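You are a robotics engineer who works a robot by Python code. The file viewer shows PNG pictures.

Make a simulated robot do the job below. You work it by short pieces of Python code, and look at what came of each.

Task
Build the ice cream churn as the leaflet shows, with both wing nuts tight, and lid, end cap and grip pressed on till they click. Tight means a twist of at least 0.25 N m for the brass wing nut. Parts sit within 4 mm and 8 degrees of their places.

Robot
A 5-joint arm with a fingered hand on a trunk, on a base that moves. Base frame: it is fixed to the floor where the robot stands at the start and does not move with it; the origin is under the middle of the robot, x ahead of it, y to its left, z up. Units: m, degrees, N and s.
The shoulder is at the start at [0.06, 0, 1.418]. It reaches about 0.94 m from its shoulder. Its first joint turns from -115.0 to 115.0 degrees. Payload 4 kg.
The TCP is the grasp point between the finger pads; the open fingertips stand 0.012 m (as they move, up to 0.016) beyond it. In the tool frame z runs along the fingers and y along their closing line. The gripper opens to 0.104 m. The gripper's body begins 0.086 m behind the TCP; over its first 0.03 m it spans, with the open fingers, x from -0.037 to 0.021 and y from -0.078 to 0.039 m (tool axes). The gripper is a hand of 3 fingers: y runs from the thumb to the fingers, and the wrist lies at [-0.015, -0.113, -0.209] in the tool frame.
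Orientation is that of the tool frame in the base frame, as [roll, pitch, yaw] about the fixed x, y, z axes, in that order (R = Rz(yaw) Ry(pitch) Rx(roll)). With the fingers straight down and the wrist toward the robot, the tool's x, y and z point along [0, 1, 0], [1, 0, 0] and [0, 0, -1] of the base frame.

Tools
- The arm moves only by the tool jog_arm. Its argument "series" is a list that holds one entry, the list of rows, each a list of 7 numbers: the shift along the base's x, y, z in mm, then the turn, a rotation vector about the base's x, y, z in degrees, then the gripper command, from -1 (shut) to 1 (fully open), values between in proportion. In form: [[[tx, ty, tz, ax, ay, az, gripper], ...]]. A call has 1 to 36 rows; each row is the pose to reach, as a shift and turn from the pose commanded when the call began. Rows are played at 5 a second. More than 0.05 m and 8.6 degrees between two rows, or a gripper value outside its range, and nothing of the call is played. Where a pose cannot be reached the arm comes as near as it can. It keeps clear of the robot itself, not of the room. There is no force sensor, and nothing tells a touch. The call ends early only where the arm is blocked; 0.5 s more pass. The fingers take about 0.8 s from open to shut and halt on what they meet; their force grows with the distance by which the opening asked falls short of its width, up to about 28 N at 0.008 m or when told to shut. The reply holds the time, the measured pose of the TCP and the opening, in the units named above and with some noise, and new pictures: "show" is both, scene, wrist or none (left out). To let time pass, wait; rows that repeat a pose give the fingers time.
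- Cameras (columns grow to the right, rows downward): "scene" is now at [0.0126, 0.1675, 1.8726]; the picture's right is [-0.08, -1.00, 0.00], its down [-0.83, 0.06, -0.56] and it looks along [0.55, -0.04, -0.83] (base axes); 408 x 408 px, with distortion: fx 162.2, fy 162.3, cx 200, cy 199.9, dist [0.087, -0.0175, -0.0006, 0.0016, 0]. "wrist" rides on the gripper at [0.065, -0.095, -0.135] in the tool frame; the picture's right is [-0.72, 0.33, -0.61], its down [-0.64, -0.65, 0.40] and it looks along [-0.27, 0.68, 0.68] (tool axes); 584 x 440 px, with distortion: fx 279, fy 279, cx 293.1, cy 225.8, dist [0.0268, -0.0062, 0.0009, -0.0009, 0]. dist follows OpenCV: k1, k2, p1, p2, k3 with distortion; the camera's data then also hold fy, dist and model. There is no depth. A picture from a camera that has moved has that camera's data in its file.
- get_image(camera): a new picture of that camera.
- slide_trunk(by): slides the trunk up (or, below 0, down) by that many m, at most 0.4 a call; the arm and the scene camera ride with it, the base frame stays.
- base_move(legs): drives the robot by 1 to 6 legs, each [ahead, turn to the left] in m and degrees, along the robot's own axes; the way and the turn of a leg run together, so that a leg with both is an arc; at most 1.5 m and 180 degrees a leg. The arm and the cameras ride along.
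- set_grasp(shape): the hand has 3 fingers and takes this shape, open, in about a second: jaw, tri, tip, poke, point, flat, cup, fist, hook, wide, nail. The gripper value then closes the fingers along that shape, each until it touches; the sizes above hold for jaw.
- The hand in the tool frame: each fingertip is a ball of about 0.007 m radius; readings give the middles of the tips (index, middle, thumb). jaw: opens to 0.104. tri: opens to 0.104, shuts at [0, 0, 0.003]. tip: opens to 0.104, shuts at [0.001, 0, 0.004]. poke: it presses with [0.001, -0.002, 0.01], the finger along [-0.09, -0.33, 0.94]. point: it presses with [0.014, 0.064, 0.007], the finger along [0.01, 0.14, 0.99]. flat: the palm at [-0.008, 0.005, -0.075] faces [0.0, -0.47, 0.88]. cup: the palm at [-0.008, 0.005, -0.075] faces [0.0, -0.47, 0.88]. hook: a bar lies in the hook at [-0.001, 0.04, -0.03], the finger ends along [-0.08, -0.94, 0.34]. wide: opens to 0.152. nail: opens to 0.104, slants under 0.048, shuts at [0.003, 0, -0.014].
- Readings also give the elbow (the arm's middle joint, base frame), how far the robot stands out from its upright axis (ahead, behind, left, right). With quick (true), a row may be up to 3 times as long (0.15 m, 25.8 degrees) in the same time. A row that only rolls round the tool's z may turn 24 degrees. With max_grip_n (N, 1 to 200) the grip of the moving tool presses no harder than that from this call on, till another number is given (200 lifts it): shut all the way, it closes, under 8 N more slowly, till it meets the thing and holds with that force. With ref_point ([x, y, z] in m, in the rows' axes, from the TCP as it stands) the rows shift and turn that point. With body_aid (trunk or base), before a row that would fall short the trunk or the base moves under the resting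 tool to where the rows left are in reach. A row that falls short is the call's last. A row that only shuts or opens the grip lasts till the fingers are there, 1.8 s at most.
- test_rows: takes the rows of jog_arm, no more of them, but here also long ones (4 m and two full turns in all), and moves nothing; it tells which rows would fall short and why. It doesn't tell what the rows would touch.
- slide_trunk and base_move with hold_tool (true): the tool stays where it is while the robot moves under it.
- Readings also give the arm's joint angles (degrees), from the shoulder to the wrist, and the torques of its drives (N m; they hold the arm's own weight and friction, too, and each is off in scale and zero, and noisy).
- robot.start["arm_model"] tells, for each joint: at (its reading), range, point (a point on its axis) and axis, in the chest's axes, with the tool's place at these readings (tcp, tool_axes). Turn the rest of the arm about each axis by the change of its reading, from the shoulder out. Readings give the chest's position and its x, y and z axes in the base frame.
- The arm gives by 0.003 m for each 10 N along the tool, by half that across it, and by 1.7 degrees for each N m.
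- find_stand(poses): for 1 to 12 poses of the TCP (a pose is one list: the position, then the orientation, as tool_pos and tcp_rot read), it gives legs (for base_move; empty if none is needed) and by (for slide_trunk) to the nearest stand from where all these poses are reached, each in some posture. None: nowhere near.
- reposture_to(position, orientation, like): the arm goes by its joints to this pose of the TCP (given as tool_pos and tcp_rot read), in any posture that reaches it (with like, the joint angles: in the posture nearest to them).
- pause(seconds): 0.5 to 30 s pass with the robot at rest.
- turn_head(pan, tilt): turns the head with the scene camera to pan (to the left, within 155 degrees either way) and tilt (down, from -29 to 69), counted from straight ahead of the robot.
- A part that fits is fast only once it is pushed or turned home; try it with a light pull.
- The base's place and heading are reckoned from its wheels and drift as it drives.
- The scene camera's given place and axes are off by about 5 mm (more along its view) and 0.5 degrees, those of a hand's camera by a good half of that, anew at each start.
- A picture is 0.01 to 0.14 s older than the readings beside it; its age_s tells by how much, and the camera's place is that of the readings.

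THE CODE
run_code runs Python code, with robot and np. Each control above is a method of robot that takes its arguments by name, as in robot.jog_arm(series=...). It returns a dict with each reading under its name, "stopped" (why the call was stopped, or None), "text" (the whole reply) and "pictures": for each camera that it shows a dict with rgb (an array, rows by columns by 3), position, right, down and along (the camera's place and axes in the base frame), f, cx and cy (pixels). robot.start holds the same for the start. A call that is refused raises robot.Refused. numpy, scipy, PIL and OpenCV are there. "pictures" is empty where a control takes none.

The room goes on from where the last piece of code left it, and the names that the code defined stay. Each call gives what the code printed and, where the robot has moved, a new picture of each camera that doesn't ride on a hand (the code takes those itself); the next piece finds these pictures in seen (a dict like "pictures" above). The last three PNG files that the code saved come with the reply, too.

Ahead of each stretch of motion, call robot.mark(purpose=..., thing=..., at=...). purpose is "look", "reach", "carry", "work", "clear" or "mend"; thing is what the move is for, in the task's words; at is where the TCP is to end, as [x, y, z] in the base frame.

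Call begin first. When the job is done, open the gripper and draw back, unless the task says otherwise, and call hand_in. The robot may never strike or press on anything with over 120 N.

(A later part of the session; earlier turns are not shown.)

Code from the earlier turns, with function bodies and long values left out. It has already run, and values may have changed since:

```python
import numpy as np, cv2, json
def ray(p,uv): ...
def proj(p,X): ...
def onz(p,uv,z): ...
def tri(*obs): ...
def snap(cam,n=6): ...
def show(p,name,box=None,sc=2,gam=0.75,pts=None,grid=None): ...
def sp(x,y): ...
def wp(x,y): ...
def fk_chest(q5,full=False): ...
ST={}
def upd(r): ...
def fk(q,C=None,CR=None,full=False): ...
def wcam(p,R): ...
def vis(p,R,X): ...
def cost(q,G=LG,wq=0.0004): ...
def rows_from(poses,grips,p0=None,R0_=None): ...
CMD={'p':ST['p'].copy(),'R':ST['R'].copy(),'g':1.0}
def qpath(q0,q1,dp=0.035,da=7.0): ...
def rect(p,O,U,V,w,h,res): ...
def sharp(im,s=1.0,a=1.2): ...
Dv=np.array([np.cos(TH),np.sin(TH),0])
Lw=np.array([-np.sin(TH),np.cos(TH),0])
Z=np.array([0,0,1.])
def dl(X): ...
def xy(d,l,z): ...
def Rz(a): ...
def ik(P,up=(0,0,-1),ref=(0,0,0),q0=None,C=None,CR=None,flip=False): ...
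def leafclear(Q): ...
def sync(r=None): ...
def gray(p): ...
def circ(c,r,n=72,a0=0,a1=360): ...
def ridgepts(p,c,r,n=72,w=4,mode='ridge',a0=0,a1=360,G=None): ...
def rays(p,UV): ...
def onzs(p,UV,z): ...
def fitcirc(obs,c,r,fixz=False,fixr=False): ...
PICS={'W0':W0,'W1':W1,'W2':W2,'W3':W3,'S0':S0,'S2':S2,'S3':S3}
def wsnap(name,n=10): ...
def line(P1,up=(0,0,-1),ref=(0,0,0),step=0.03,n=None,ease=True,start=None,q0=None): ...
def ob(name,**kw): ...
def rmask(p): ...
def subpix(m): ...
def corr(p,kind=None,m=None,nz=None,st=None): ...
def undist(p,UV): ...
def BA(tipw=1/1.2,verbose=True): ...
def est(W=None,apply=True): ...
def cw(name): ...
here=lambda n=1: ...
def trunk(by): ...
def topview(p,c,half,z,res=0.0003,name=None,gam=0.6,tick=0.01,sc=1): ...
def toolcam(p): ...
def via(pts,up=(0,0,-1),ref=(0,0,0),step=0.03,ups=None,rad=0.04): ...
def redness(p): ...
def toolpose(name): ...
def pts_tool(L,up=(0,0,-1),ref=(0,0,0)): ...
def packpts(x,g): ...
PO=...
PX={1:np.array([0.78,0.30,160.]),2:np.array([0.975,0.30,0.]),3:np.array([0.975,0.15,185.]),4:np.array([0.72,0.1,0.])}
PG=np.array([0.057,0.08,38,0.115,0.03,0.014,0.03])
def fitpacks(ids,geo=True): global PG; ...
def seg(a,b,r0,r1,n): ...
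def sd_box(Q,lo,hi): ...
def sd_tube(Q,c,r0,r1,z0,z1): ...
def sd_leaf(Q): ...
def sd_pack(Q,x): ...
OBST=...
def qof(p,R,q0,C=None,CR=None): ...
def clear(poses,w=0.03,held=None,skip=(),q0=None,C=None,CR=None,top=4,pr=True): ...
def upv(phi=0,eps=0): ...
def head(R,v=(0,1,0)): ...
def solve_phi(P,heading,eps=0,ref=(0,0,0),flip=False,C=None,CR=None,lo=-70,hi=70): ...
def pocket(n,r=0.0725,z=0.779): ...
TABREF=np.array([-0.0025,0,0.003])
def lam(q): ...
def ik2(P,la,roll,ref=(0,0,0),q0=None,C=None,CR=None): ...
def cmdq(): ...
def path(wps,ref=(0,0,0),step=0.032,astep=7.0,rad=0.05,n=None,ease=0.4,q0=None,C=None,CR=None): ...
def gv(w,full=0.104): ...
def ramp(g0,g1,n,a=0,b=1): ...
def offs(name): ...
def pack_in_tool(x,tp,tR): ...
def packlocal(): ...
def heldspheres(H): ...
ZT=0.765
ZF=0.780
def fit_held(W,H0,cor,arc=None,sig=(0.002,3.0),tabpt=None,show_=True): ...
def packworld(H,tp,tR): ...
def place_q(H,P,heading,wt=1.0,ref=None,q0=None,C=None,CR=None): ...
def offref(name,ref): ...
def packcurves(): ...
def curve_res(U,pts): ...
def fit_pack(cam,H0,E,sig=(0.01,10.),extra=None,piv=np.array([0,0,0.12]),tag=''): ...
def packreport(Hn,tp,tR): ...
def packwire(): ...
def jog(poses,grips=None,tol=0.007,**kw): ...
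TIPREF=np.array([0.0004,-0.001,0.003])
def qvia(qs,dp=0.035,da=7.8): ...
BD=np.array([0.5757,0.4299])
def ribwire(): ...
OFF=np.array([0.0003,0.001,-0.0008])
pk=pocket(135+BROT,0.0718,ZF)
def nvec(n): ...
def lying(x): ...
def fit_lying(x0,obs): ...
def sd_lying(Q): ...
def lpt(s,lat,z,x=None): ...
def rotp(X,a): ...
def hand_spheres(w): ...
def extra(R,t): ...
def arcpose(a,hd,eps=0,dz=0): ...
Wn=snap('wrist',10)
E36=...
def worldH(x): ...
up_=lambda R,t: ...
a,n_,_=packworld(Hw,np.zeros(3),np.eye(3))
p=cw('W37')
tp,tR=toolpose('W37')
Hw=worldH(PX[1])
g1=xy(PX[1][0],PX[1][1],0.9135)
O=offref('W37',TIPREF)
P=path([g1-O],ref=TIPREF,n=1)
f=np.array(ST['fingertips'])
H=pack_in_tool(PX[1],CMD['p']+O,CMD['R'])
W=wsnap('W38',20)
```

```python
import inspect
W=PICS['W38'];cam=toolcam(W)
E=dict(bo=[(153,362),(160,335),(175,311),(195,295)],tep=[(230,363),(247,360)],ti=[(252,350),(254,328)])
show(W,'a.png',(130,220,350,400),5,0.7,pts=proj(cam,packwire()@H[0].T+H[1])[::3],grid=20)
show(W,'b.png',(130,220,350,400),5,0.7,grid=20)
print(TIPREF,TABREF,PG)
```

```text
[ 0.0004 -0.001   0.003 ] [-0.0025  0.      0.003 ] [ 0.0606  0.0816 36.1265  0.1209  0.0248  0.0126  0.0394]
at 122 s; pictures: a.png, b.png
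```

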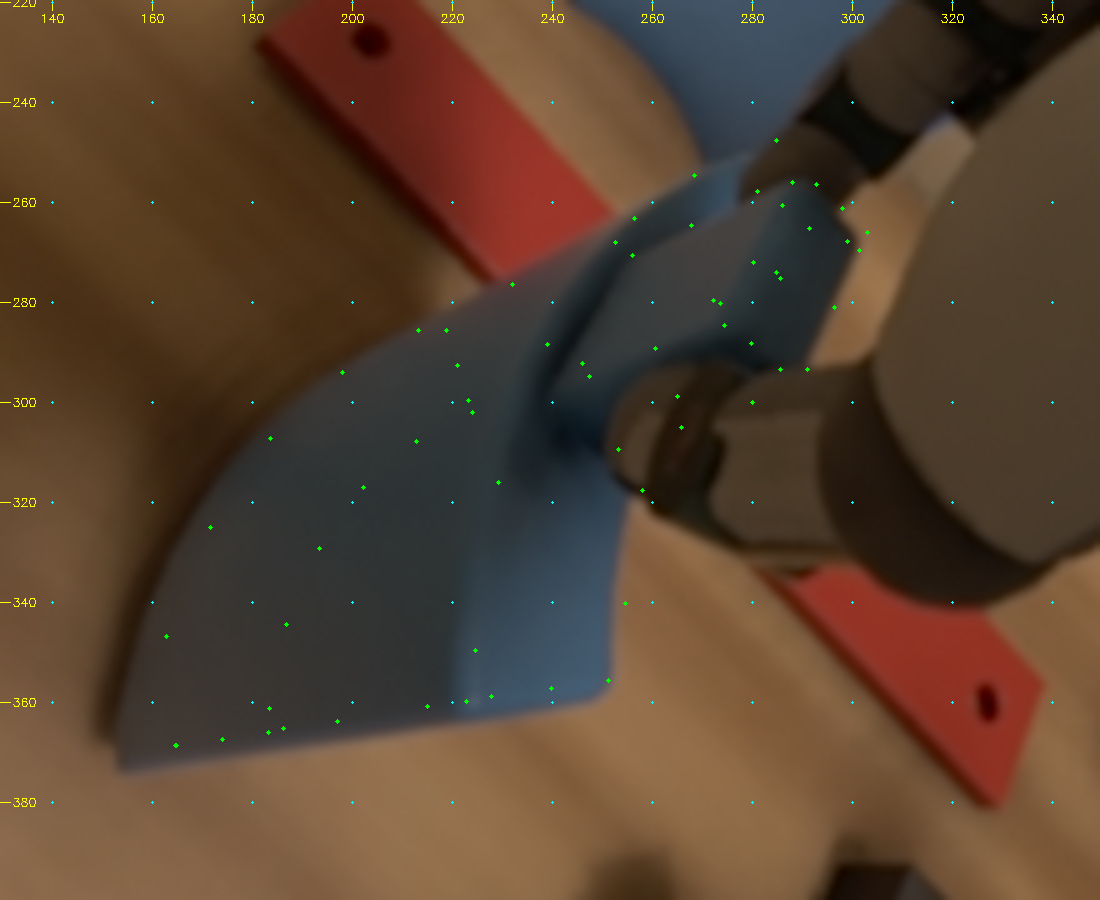

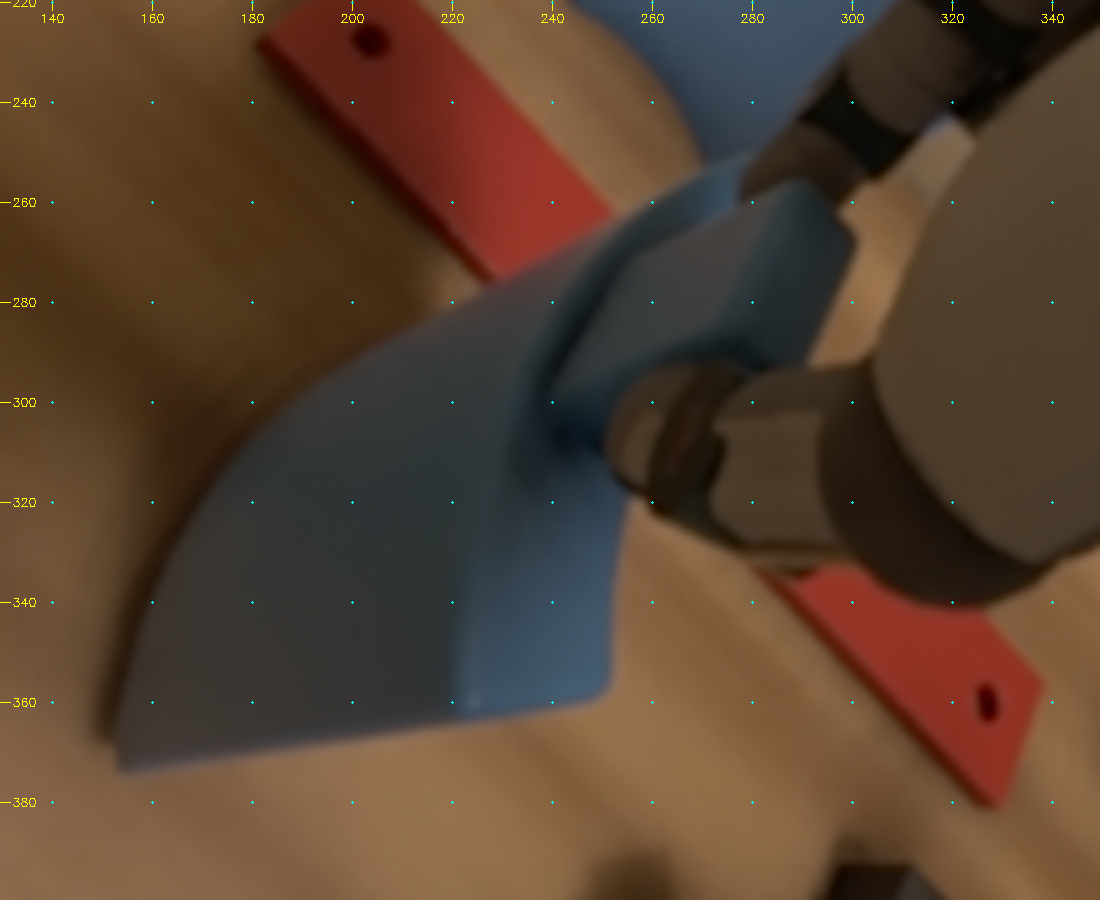

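```python
E=dict(bo=[(153.5,362),(160,335),(175,311),(195,295)],vop=[(160,372.6),(185,369),(215,365)],tep=[(230,362.7),(246,360.3)],ti=[(251.7,350),(254,328)],to=[(221,345),(224,315),(234,289),(250,267),(268,254)],Tem=[(294,258.5),(299,265)],Ti=[(297,277),(292,289)],Vom=[(260,269),(275,262)])
H1=fit_pack(cam,H,E)
print(H1)
L=packlocal()
tips=np.array(ST['fingertips']);print(tips)
print('tips in pack frame',((tips-H1[1])@H1[0]).round(4))
show(W,'a.png',(130,220,350,400),5,0.7,pts=proj(cam,np.vstack(list(packcurves().values()))@H1[0].T+H1[1])[::4],grid=20)
tp,tR=toolpose('W38');print(packworld(H1,tp,tR))
```

```text
fit [ 2.9 -4.6 -3.4] [ 0.7  0.8 -0.2] sd [0.3 0.4 0.8] [0.3 0.2 0.4] rms 1.22
(array([[ 0.9984,  0.0422, -0.0381],
       [ 0.0426, -0.999 ,  0.0116],
       [-0.0376, -0.0132, -0.9992]]), array([ 0.0086, -0.007 ,  0.148 ]))
[[-0.0002  0.017   0.0042]
 [-0.0091 -0.0041 -0.0567]
 [ 0.0008 -0.0209  0.003 ]]
tips in pack frame [[-0.0023 -0.0224  0.1443]
 [-0.0098 -0.0009  0.2052]
 [-0.0029  0.0155  0.145 ]]
(array([0.8004, 0.3104, 0.7829]), np.float64(96.7150868591229), (np.float64(0.8137990594641465), np.float64(-0.750008266983624)))
at 122 s; pictures: a.png
```

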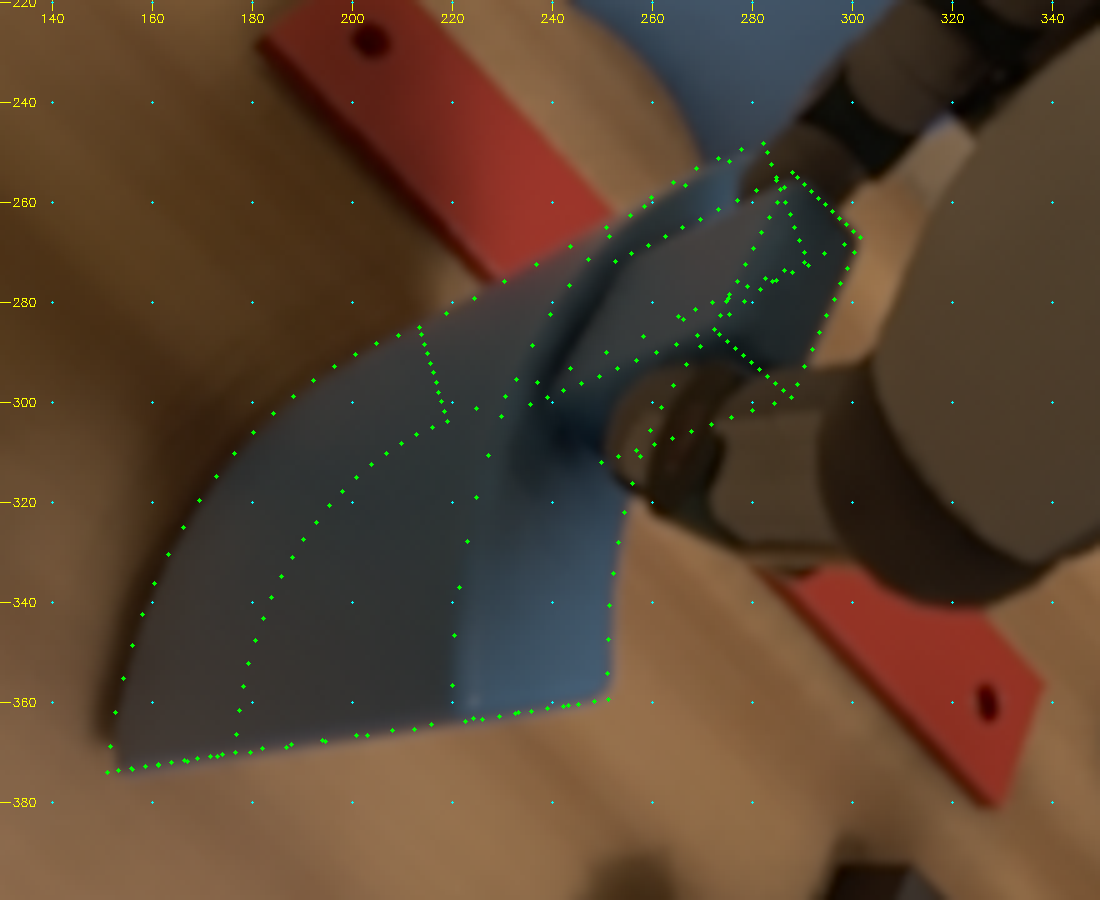

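```python
def midtips(k=1,s=0.0003):
    tips=np.array(ST['fingertips']);m=(tips[0]+tips[2])/2
    return lambda R,t:np.array([((m-t)@R)[k]/s])
H1=fit_pack(cam,H,E,extra=midtips())
print(H1);print('tips in pack frame',((tips-H1[1])@H1[0]).round(4))
print(packworld(H1,tp,tR))
H=H1
OBST.pop('pack1',None)
pk=pocket(134.5,0.0718,0.945)
qp=place_q(H,xy(pk[0],pk[1],0.945),134.5)
print(lam(qp))
f0=CMD['p']+CMD['R']@H[1];print(dl(f0))
P=path([xy(0.80,0.31,0.96),(xy(0.62,0.45,0.965),lam(qp),qp[4]),(xy(pk[0],pk[1],0.965),lam(qp),qp[4]),(xy(pk[0],pk[1],0.94),lam(qp),qp[4])],ref=H[1],step=0.026,rad=0.07)
print(len(P));clear(P,0.024,heldspheres(H),top=6)
for p,R in P: print(dl(p+R@H[1]).round(3),end=' ')
```

```text
fit [ 1.9 -3.3 -0.8] [ 1.4  1.2 -0.5] sd [0.4 0.4 0.9] [0.3 0.2 0.4] rms 1.8
(array([[ 0.9984,  0.0361, -0.0449],
       [ 0.0373, -0.999 ,  0.0246],
       [-0.044 , -0.0262, -0.9987]]), array([ 0.0084, -0.0072,  0.1506]))
tips in pack frame [[-0.0012 -0.0207  0.1472]
 [-0.0082  0.0017  0.2079]
 [-0.0016  0.0173  0.1474]]
(array([0.8002, 0.3101, 0.7803]), np.float64(97.02180140058175), (np.float64(1.6104858852164907), np.float64(-1.0158907438992855)))
place [-43.9  44.5 143.4 -46.4  -4.6] tilt [-0.1  0.3] yaw err -0.2 pos [-0.  0.  0.]
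38.49838902159232
[0.7975 0.3087 0.7812]
20
clear: [('can', 22, 19, [0.005, 0.012, 0.14]), ('pack3', 24, 15, [-0.003, 0.029, 0.141]), ('table', 31, 0, [-0.003, 0.029, 0.141]), ('bucket', 34, 19, [0.006, -0.026, 0.139]), ('studL', 38, 19, [-0.003, 0.029, 0.141]), ('lugs', 40, 19, [-0.003, 0.029, 0.141])]
[0.798 0.309 0.798] [0.798 0.309 0.817] [0.798 0.309 0.838] [0.799 0.309 0.862] [0.799 0.309 0.887] [0.797 0.311 0.914] [0.788 0.319 0.94 ] [0.77  0.333 0.956] [0.747 0.351 0.961] [0.723 0.37  0.962] [0.7   0.388 0.963] [0.676 0.406 0.963] [0.653 0.424 0.964] [0.63  0.439 0.965] [0.606 0.452 0.965] [0.583 0.462 0.965] [0.56  0.47  0.965] [0.54  0.476 0.965] [0.526 0.481 0.956] [0.525 0.481 0.94 ]
at 122 s; pictures: none, as the robot has not moved
```

```python
robot.mark(purpose='carry',thing='ice pack',at=[float(v) for v in P[-1][0]])
jog(P)
print(ST['fingertips'])
W=wsnap('W39')
tp,tR=toolpose('W39')
c=cw('W39')
pts=np.vstack([proj(toolcam(W),np.vstack(list(packcurves().values()))@H[0].T+H[1])[::6],proj(c,ribwire()),proj(c,circ(xy(BD[0],BD[1],0.91),0.0928))])
show(W,'a.png',(80,180,380,440),3.6,0.6,pts=pts,grid=20)
show(W,'b.png',(80,180,380,440),3.6,0.6,grid=20)
```

```text
t 126.3 dl [0.5266 0.4831 1.0904] err [-1.8  0.5 -0.5] [-0.2  0.4 -0.2] w 0.0219 q [-43.9  45.7 142.9 -46.8  -4.4] tq [  0.07 -12.82  -1.48  -0.8   -0.03] zc 1.4434
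[[-0.0002, 0.017, 0.0042], [-0.008, -0.0033, -0.0584], [-0.0012, -0.022, 0.0025]]
W39 vs cmd: read [-1.8  0.5 -0.5] [-0.16  0.37 -0.24] cam [0.  0.7 0.1] [ 0.04  0.24 -0.03] fk [-1.2 -0.  -0.8] [-0.03  0.3  -0.14]
at 126 s; pictures: scene, a.png, b.png
```

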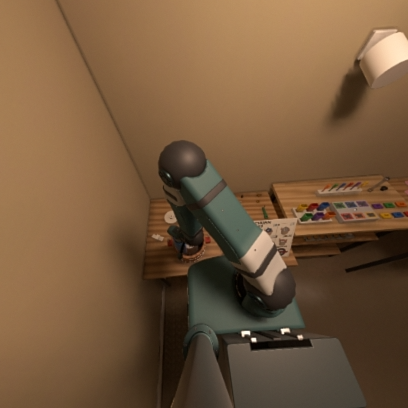

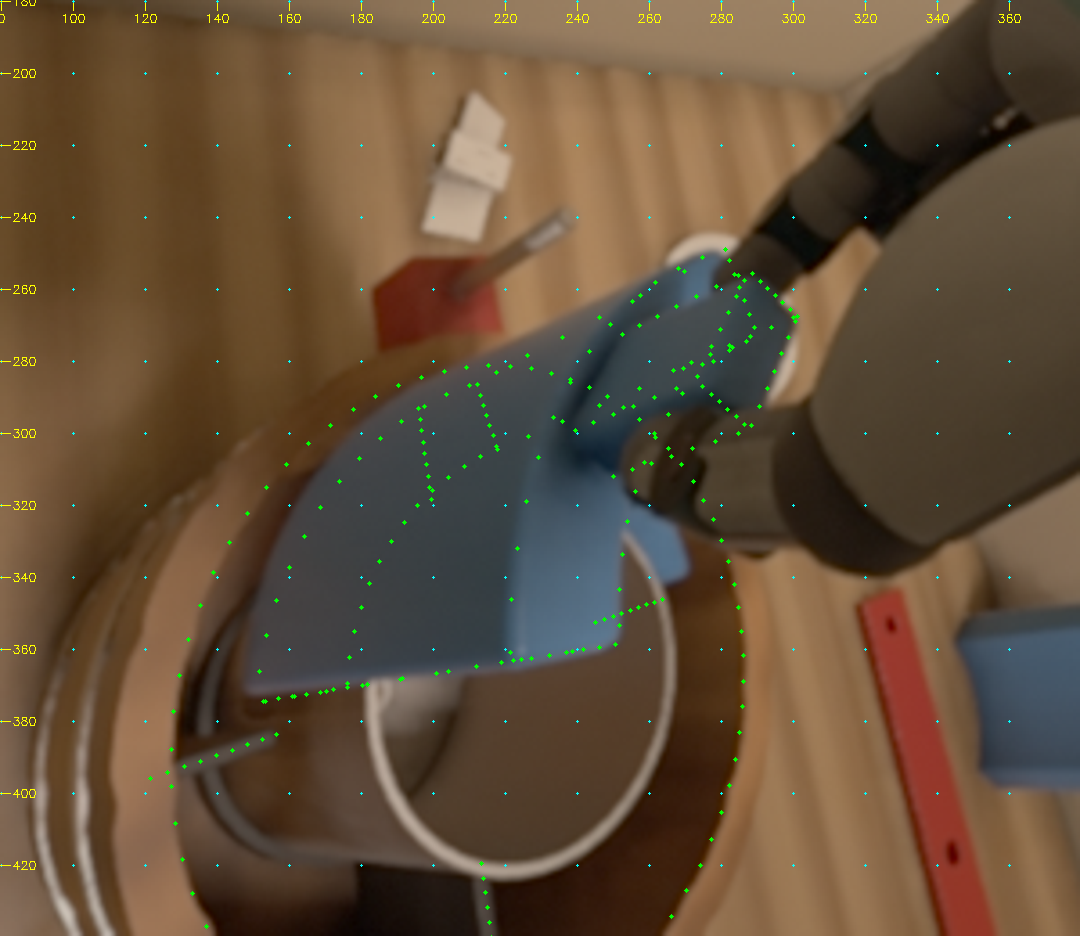

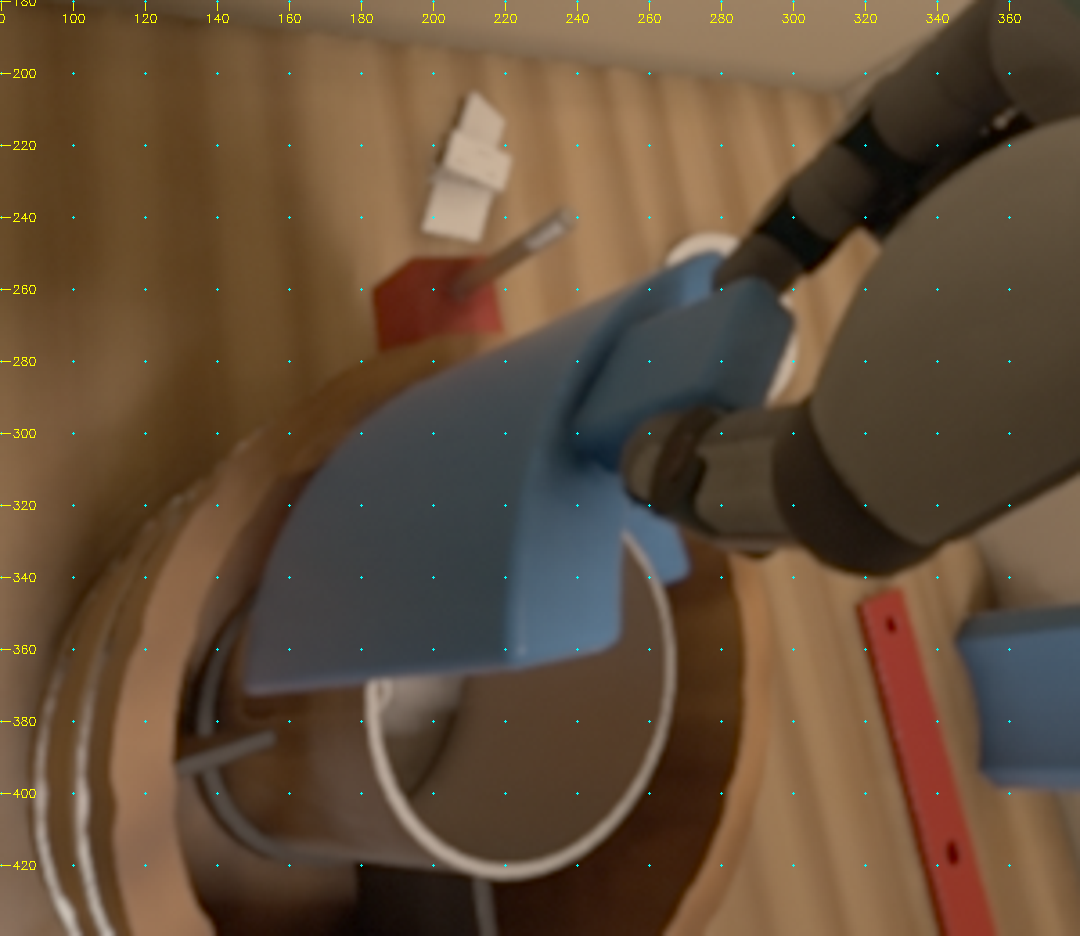

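```python
cam=toolcam(W)
E=dict(bo=[(149,360),(155,337),(168,311),(187,292)],vop=[(155,371.3),(185,368),(215,365)],tep=[(230,362.7),(246,360.3)],ti=[(252,350),(252.8,332)],to=[(221,345),(224,315),(234,289),(250,267),(268,254)],Tem=[(294,259.5),(299,265.5)],Ti=[(297.5,277),(293,288)],Vom=[(260,269.5),(275,262.5)])
H2=fit_pack(cam,H,E,extra=midtips(1,0.0007))
tips=np.array(ST['fingertips']);print('tips in pack frame',((tips-H2[1])@H2[0]).round(4))
packreport(H2,tp,tR)
print(offref('W39',H2[1]))
show(W,'a.png',(130,220,350,400),5,0.7,pts=proj(cam,np.vstack(list(packcurves().values()))@H2[0].T+H2[1])[::4],grid=20)
```

```text
fit [ 0.8 -0.6 -0.6] [-0.5  2.1 -1.2] sd [0.4 0.4 0.9] [0.3 0.2 0.4] rms 1.45
tips in pack frame [[-0.0016 -0.0214  0.1465]
 [-0.0047 -0.0001  0.2092]
 [-0.0031  0.0176  0.1476]]
(array([0.5211, 0.4854, 0.9407]), np.float64(135.56634183313162), (np.float64(1.2281769762053314), np.float64(-1.469172509388833)))
bom r87.9 a101.3 z940.7 | bim r67.0 a101.9 z940.1 | bop r86.4 a168.3 z940.4 | bip r65.5 a167.2 z939.9 | tom r84.4 a100.0 z1061.6 | tim r63.4 a100.2 z1061.0 | top r83.3 a170.0 z1061.3 | tip r62.3 a169.4 z1060.7
[-0.0006  0.0008  0.0001]
at 126 s; pictures: a.png
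```

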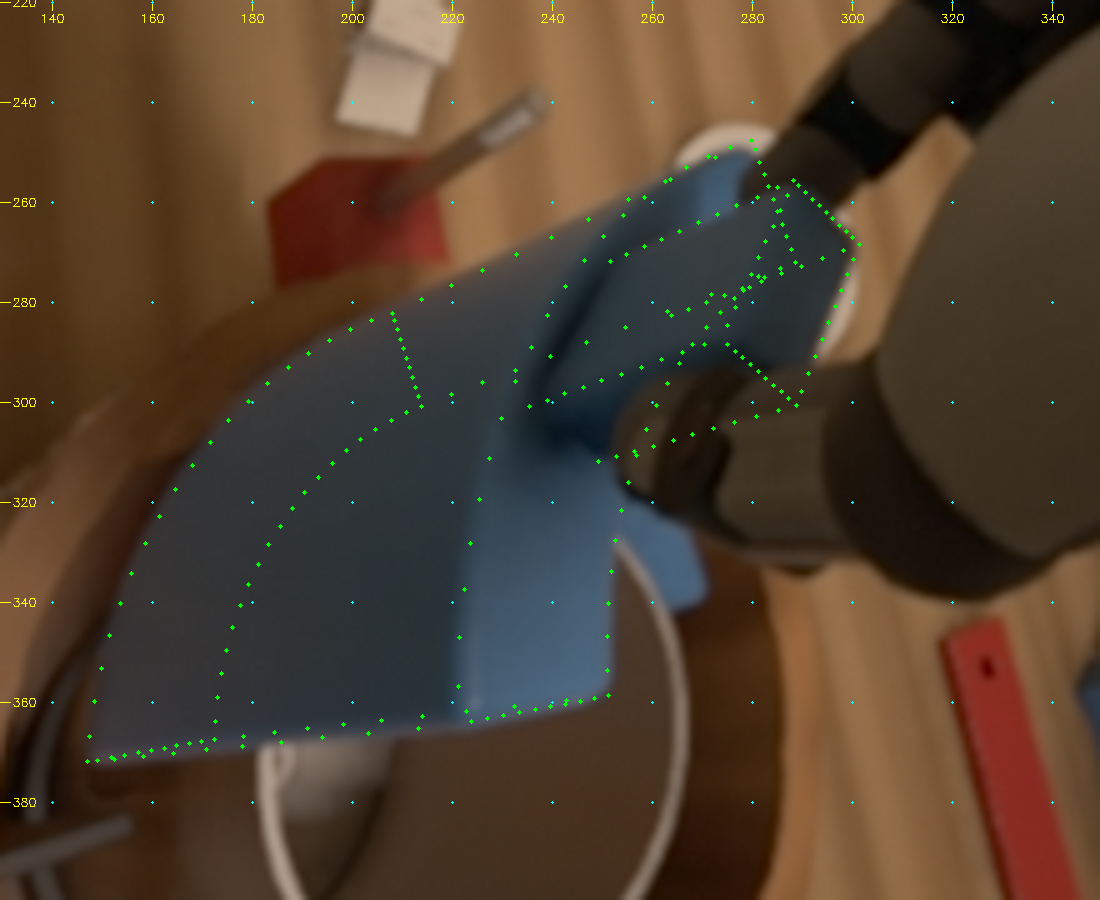

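```python
H=H2;off=offref('W39',H[1])
pk=pocket(134.5,0.0728)
q0=cmdq()
tg=lambda z:xy(pk[0],pk[1],z)-off*[1,1,0]
P=path([(tg(0.925),lam(q0)+0.5,q0[4]+0.6),tg(0.886)],ref=H[1],step=0.014,rad=0.02)
print(len(P),packworld(H,P[-1][0]+off,P[-1][1]));clear(P,0.024,heldspheres(H),top=5)
jog(P)
print(ST['fingertips'])
W=wsnap('W40')
tp,tR=toolpose('W40');c=cw('W40');cam=toolcam(W)
packreport(H,tp,tR)
pts=np.vstack([proj(cam,np.vstack(list(packcurves().values()))@H[0].T+H[1])[::6],proj(c,ribwire())])
show(W,'a.png',(110,220,350,420),4.5,0.55,pts=pts,grid=20)
show(W,'b.png',(110,220,350,420),4.5,0.55,grid=20)
```

```text
4 (array([0.5247, 0.4818, 0.8861]), np.float64(134.12938427020674), (np.float64(0.8028757597871493), np.float64(-2.1080796251050833)))
clear: [('bucket', 6, 2, [0.003, -0.043, 0.139]), ('can', 9, 2, [0.002, 0.029, 0.14]), ('pack3', 18, 3, [0.002, 0.029, 0.14]), ('lugs', 19, 3, [0.002, 0.029, 0.14]), ('studL', 37, 0, [0.002, 0.029, 0.14])]
t 127.6 dl [0.5299 0.478  1.036 ] err [-1.6  0.6 -0.3] [ 0.2 -0.  -0.1] w 0.0231 q [-42.8  57.9 137.7 -54.6  -3.9] tq [  0.46 -14.52   0.24  -0.82  -0.05] zc 1.4434
[[-0.0002, 0.017, 0.0042], [-0.008, -0.0033, -0.0584], [0.0009, -0.0219, 0.0029]]
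W40 vs cmd: read [-1.6  0.6 -0.3] [ 0.16 -0.   -0.1 ] cam [-1.1  0.2 -0.6] [ 0.15 -0.16 -0.  ] fk [-1.1 -0.8 -1.5] [ 0.08  0.03 -0.14]
(array([0.5247, 0.4816, 0.8854]), np.float64(134.13605854336294), (np.float64(0.6908201586600848), np.float64(-2.2914796824025885)))
bom r82.4 a99.0 z886.2 | bim r61.5 a99.3 z885.3 | bop r83.2 a169.9 z884.3 | bip r62.2 a169.8 z883.9 | tom r77.4 a98.5 z1007.0 | tim r56.5 a98.6 z1006.1 | top r81.0 a173.1 z1005.1 | tip r60.1 a174.1 z1004.8
at 128 s; pictures: scene, a.png, b.png
```

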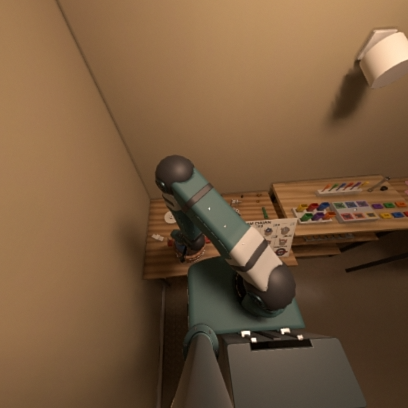

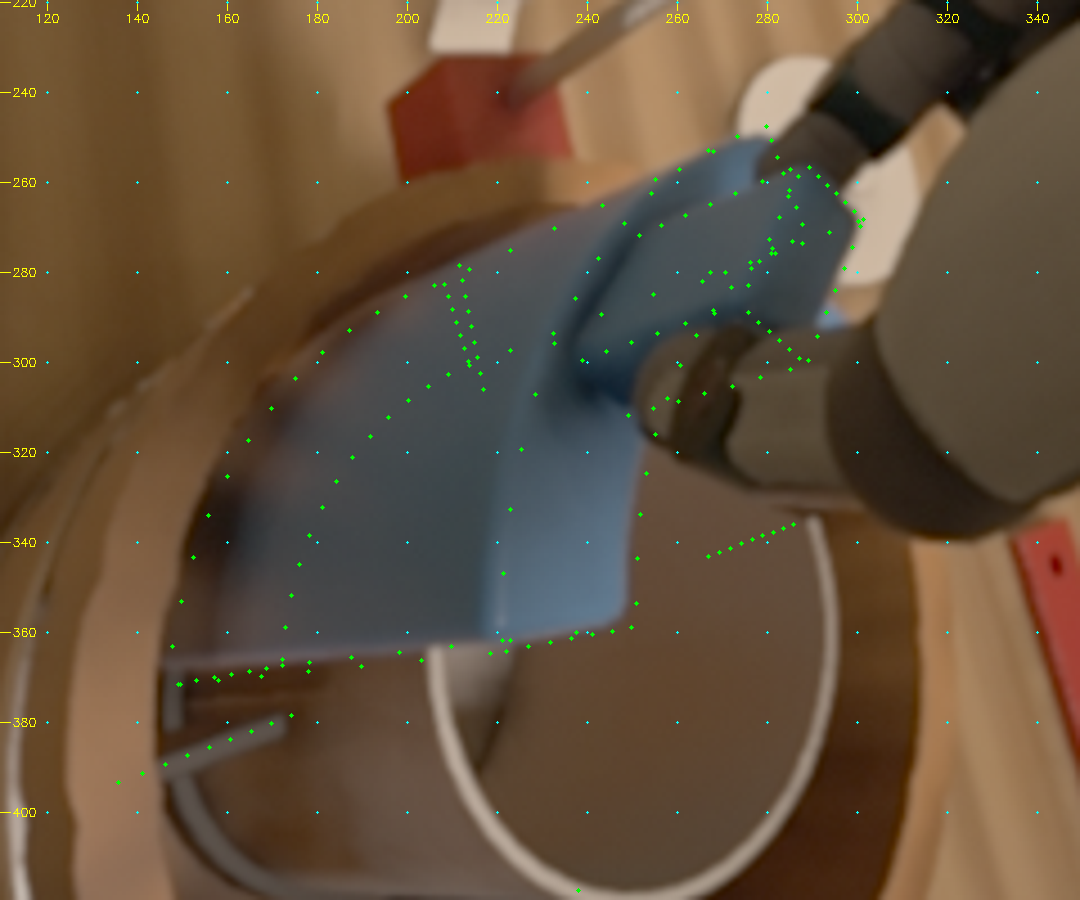

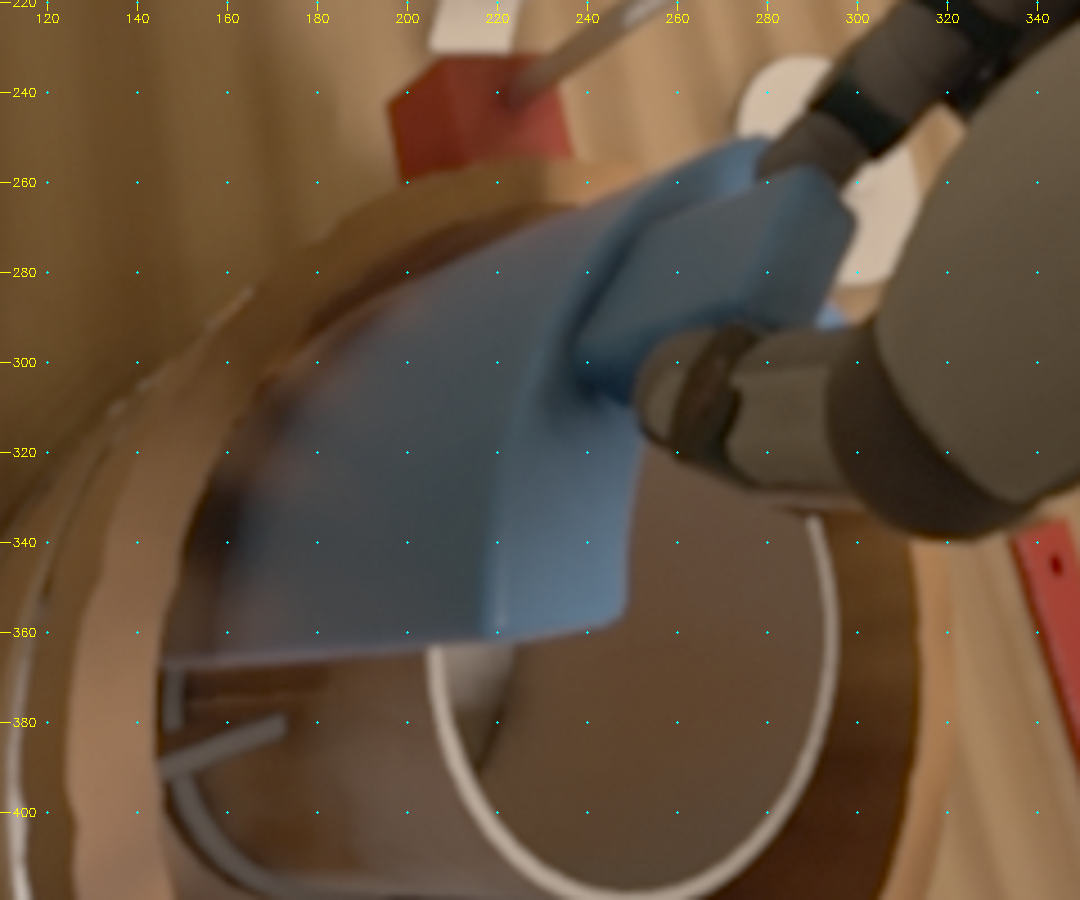

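```python
E=dict(vop=[(150,367.7),(175,365.5),(200,363.3),(214,361.8)],tep=[(228,361),(244,358)],ti=[(248.5,350),(249.5,335),(251.3,320)],to=[(218.5,345),(221,320),(231,289),(247,268),(266,254)],Tem=[(294,259.5),(299,265.5)],Ti=[(297,277),(292.5,288)],Vom=[(260,269),(275,262.3)],sm=[(205,279.5),(220,272.7),(236,265.5)])
try:
    H3=fit_pack(cam,H,E,extra=midtips(1,0.0007),sig=(0.002,5))
except Exception as e: print(e)
packreport(H3,tp,tR)
E2=dict(E);E2['sp']=E2.pop('sm')
H4=fit_pack(cam,H,E2,extra=midtips(1,0.0007),sig=(0.002,5));packreport(H4,tp,tR)
E2.pop('sp')
H5=fit_pack(cam,H,E2,extra=midtips(1,0.0007),sig=(0.002,5));packreport(H5,tp,tR)
show(W,'a.png',(110,220,350,420),4.5,0.55,pts=proj(cam,np.vstack(list(packcurves().values()))@H5[0].T+H5[1])[::4],grid=20)
```

```text
fit [1.3 0.3 0.4] [0.7 2.1 1.6] sd [0.3 0.3 0.8] [0.5 0.5 0.4] rms 1.37
(array([0.5202, 0.4851, 0.8852]), np.float64(132.5112557801251), (np.float64(2.544180231311174), np.float64(-3.3927712452738636)))
bom r85.4 a101.2 z885.2 | bim r64.6 a102.8 z883.8 | bop r89.5 a167.8 z884.5 | bip r68.6 a167.6 z883.3 | tom r77.5 a98.3 z1005.8 | tim r56.6 a99.0 z1004.4 | top r82.9 a171.9 z1005.1 | tip r62.0 a173.0 z1003.9
code40:26: RuntimeWarning: invalid value encountered in arccos
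  c=R.T@(cam['position']-t)+[rm,0,0];a=np.arctan2(c[1],c[0])+(1 if k=='sp' else -1)*np.arccos(PG[1]/np.hypot(c[0],c[1]));b=np.array([PG[1]*np.cos(a)-rm,PG[1]*np.sin(a),0]);X=np.linspace(b,b+[0,0,PG[3]],40)
 fit [  6.2  -7.1 -30.3] [-25.9 -15.   14.7] sd [0.6 0.7 1.1] [0.5 0.3 0.6] rms 19.05
(array([0.5742, 0.4908, 0.9317]), np.float64(118.11168156779642), (np.float64(-28.260328745025543), np.float64(-6.895039703888981)))
bom r87.0 a65.4 z955.9 | bim r68.1 a59.0 z952.3 | bop r48.0 a135.7 z909.1 | bip r30.2 a125.2 z917.5 | tom r68.6 a109.9 z1060.0 | tim r50.3 a119.3 z1056.5 | top r95.9 a168.6 z1013.2 | tip r77.7 a172.5 z1021.7
 fit [1.1 0.4 0.3] [0.4 1.3 2.1] sd [0.3 0.3 0.8] [0.6 0.7 0.4] rms 1.41
(array([0.5219, 0.4842, 0.8853]), np.float64(132.02627205193042), (np.float64(1.801304943676095), np.float64(-3.05902825180863)))
bom r83.9 a100.0 z885.5 | bim r63.0 a101.4 z884.4 | bop r88.0 a168.0 z884.3 | bip r67.0 a167.9 z883.5 | tom r76.9 a98.1 z1006.2 | tim r56.0 a98.9 z1005.1 | top r83.1 a171.8 z1005.0 | tip r62.2 a173.0 z1004.2
at 128 s; pictures: a.png
```

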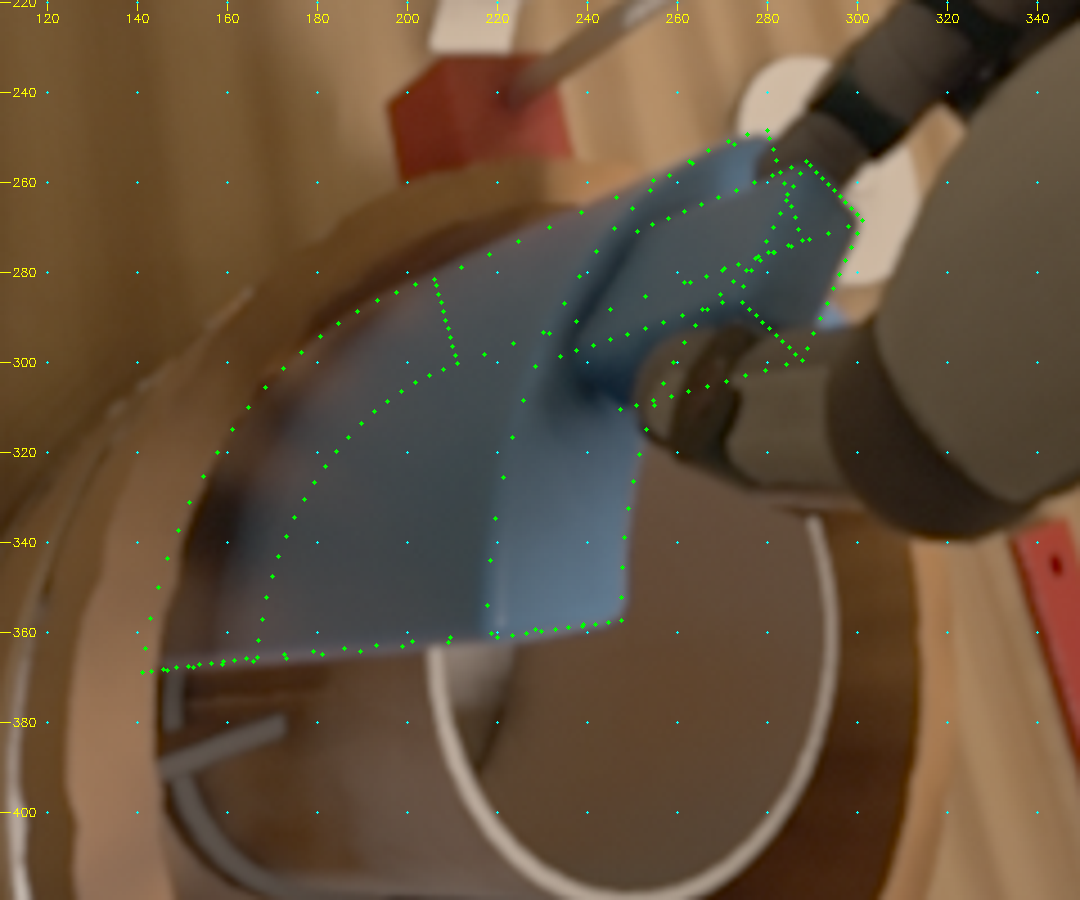

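```python
H=H5;off=offref('W40',H[1])
pk=pocket(134.5,0.0748)
tg=lambda z:xy(pk[0],pk[1],z)-off
P=path([tg(0.862),tg(0.7795)],ref=H[1],step=0.015,rad=0.02)
print(len(P));clear(P,0.035,None,top=5)
jog(P)
print(ST['fingertips'])
W=wsnap('W41')
tp,tR=toolpose('W41');c=cw('W41');cam=toolcam(W)
packreport(H,tp,tR)
pts=np.vstack([proj(cam,np.vstack(list(packcurves().values()))@H[0].T+H[1])[::6],proj(c,ribwire())])
show(W,'a.png',(150,200,390,420),4.2,0.55,pts=pts,grid=20)
```

```text
8
clear: [('can', 16, 7, [0.0, -0.03, -0.01]), ('bucket', 29, 7, [0.001, 0.03, -0.01]), ('studL', 31, 7, [0.003, 0.042, -0.035]), ('lugs', 37, 7, [0.001, 0.03, -0.01]), ('pack3', 46, 7, [0.001, 0.03, -0.01])]
t 129.5 dl [0.5343 0.4763 0.9318] err [ 1.1 -0.8  1.2] [-0.1 -0.  -0.1] w 0.0251 q [-42.4  77.2 123.4 -59.7  -4.2] tq [  0.99 -12.44   1.25  -0.28  -0.1 ] zc 1.4435
[[-0.0002, 0.017, 0.0042], [-0.008, -0.0033, -0.0584], [-0.0012, -0.0225, 0.0037]]
W41 vs cmd: read [ 1.1 -0.8  1.2] [-0.06 -0.02 -0.05] cam [ 2.  -1.5  3. ] [-0.08 -0.2   0.04] fk [ 0.9 -1.1  1. ] [-0.05 -0.14 -0.06]
(array([0.527 , 0.4819, 0.7831]), np.float64(131.81156790512006), (np.float64(1.6908884793272991), np.float64(-2.8554594353310856)))
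bom r80.7 a96.7 z783.3 | bim r59.8 a97.1 z782.2 | bop r82.7 a168.8 z782.2 | bip r61.8 a169.1 z781.4 | tom r74.3 a94.5 z904.0 | tim r53.4 a94.1 z902.9 | top r78.2 a172.6 z902.9 | tip r57.4 a174.3 z902.1
at 130 s; pictures: scene, a.png
```

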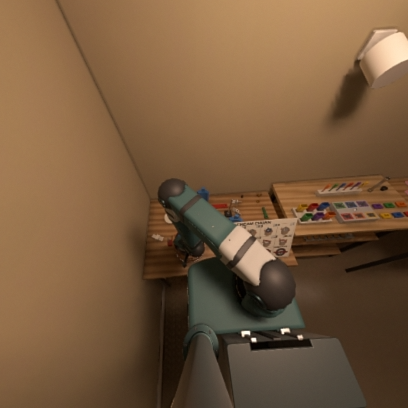

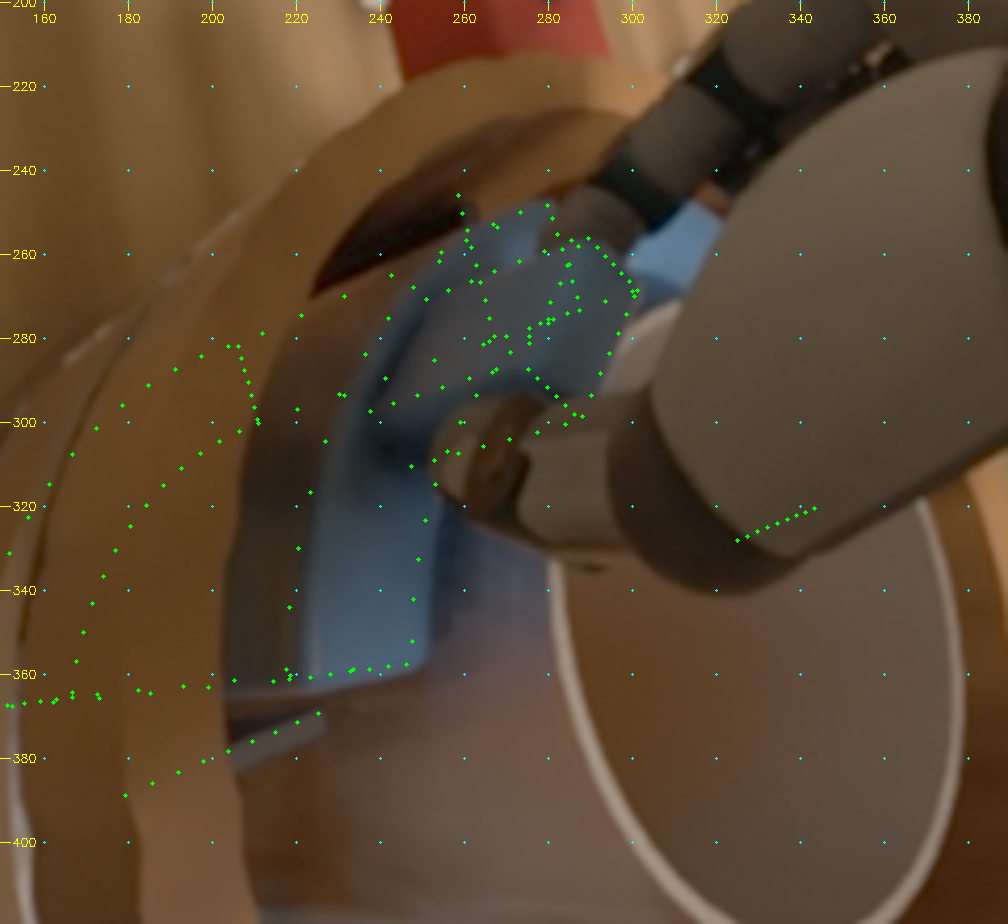

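```python
import linecache
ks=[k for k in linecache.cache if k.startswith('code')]
print(len(ks),ks[-3:])
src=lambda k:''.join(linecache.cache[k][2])
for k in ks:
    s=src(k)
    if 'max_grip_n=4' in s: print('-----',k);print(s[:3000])
```

```text
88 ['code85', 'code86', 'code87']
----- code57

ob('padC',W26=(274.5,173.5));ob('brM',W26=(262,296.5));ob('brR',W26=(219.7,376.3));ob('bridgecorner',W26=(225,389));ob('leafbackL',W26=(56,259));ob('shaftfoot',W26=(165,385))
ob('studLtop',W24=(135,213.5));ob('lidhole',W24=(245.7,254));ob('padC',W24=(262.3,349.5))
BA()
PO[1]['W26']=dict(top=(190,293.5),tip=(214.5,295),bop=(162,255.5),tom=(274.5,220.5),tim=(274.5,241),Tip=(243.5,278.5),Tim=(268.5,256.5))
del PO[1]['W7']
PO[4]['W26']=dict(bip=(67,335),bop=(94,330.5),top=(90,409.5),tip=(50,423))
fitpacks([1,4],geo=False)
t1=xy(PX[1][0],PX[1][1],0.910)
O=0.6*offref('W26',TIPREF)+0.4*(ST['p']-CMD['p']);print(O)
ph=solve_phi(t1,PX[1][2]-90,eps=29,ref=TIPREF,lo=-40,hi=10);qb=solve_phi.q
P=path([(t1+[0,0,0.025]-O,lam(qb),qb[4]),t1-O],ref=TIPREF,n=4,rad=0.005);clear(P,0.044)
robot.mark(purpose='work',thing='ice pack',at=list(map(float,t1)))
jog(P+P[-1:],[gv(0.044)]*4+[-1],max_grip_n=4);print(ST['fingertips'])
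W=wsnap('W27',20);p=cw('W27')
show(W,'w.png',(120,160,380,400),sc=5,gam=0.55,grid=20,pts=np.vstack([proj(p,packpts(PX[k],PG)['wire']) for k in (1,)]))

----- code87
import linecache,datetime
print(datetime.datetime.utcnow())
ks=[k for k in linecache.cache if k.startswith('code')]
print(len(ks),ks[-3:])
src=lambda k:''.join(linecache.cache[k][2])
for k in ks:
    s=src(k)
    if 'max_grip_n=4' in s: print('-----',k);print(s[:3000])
at 130 s; pictures: none, as the robot has not moved
```

```python
PX[1]=np.array([0.5262,0.4812,133.0,ZF]);OBST['pack1']=lambda Q:sd_pack(Q,PX[1])
t2=xy(PX[2][0],PX[2][1],0.9145)
for eps in (0,-6,-10):
    ph=solve_phi(t2,PX[2][2],eps=eps,ref=TIPREF,lo=-40,hi=40);q2=solve_phi.q;print(eps,ph,q2.round(1),lam(q2));clear([fk(q2)],0.026,q0=q2)
print(OBST['wall'](np.array([[1.0,0.3,0.9]])))
print(PO[2])
```

```text
0 9.602313229433062 [-5.3 96.2 44.   1.8 15.7] 38.06053697653181
clear: [('wall', 0, 0, [0.003, 0.039, -0.035]), ('pack2', 10, 0, [0.0, -0.026, -0.01]), ('shaft', 136, 0, [-0.015, -0.092, -0.181]), ('table', 154, 0, [0.001, 0.026, -0.01])]
-6 10.87829803851256 [-5.3 94.9 50.3 -9.4 15.6] 44.19400950311402
clear: [('wall', 4, 0, [0.003, 0.039, -0.035]), ('pack2', 11, 0, [0.0, -0.026, -0.01]), ('shaft', 124, 0, [-0.015, -0.092, -0.181]), ('table', 152, 0, [0.0, -0.026, -0.01])]
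-10 11.664112434469724 [ -5.3  94.9  53.2 -16.3  15.5] 48.26761256261952
clear: [('wall', 7, 0, [0.003, 0.039, -0.035]), ('pack2', 12, 0, [0.001, 0.026, -0.01]), ('shaft', 116, 0, [-0.015, -0.092, -0.181]), ('table', 150, 0, [0.0, -0.026, -0.01])]
[0.02]
{'W7': {'tip': (43, 129.5), 'top': (42, 118.7), 'tim': (94, 161), 'tom': (109, 160), 'bip': (40.7, 174), 'bim': (84.5, 198), 'bom': (97.5, 196), 'Tip': (69.5, 118.3), 'Top': (76, 113.5), 'Tom': (94.3, 124), 'Tim': (89, 130)}, 'W13': {'Tip': (33.5, 95.5), 'Top': (57, 90.5), 'Tom': (91, 126.5), 'Tim': (70.5, 133.5), 'tim': (65.5, 203.5), 'tom': (104, 206), 'bim': (42, 257.5), 'bom': (72, 257)}}
at 130 s; pictures: none, as the robot has not moved
```

```python
ph=solve_phi(t2,PX[2][2],eps=-6,ref=TIPREF,lo=-40,hi=40);q2=solve_phi.q
f0=CMD['p']+CMD['R']@TIPREF
P0=path([f0+0.002*nvec(134.5)],ref=TIPREF,n=1)
hov=t2+[0,0,0.04]-0.012*Dv-OFF
P=P0+P0+path([f0+0.002*nvec(134.5)+[0,0,0.075],(xy(0.68,0.42,1.02),lam(q2)-3,5),(hov+[0,0,0.02]-0.05*Dv,lam(q2),q2[4]),hov],ref=TIPREF,rad=0.035,step=0.036)
G=[-1,gv(0.034)]+ramp(gv(0.034),gv(0.026),len(P)-2,0.4,0.7)
print(len(P));assert clear(P[3:],0.034,top=5)>0.004
robot.mark(purpose='clear',thing='ice pack',at=list(map(float,f0+[0,0,0.075])))
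jog(P[:6],G[:6],max_grip_n=200)
robot.mark(purpose='reach',thing='ice pack',at=list(map(float,t2)))
jog(P[6:],G[6:])
W=wsnap('W42',20);p=cw('W42')
show(W,'a.png',sc=2,gam=0.6,grid=40,pts=np.vstack([proj(p,packpts(PX[2],PG)['wire']),proj(p,np.array([xy(1.008,l,ZT) for l in np.arange(0,0.7,0.02)]))]))
show(W,'b.png',(130,170,370,400),sc=4.5,gam=0.55,grid=20,pts=np.vstack([proj(p,packpts(PX[2],PG)['wire'])]))
```

```text
17
clear: [('wall', 14, 13, [0.003, 0.041, -0.035]), ('pack2', 39, 13, [0.001, 0.03, -0.01]), ('studL', 44, 0, [0.002, 0.036, -0.022]), ('pack1', 47, 0, [0.0, -0.029, -0.01]), ('can', 63, 0, [0.0, -0.029, -0.01])]
t 132.3 dl [0.589  0.4543 1.0107] err [ 0.3 -1.8 -1.5] [ 0.1  0.1 -0.4] w 0.0342 q [-34.5  62.3 130.7 -52.8  -0.5] tq [  0.84 -13.64  -0.42  -0.6   -0.09] zc 1.4434
t 135.0 dl [0.9594 0.2961 0.9585] err [-0.2 -1.1  0.2] [ 0.1 -0.1 -0. ] w 0.0261 q [ -5.3  85.7  63.3 -13.2  15.8] tq [  0.39 -20.86  -5.76  -0.6   -0.04] zc 1.4434
W42 vs cmd: read [-0.2 -1.1  0.2] [ 0.14 -0.15 -0.04] cam [-1.4  0.6  0. ] [ 0.06 -0.06 -0.03] fk [ 0.1  0.6 -0.7] [ 0.11 -0.04 -0.06]
at 135 s; pictures: scene, a.png, b.png
```

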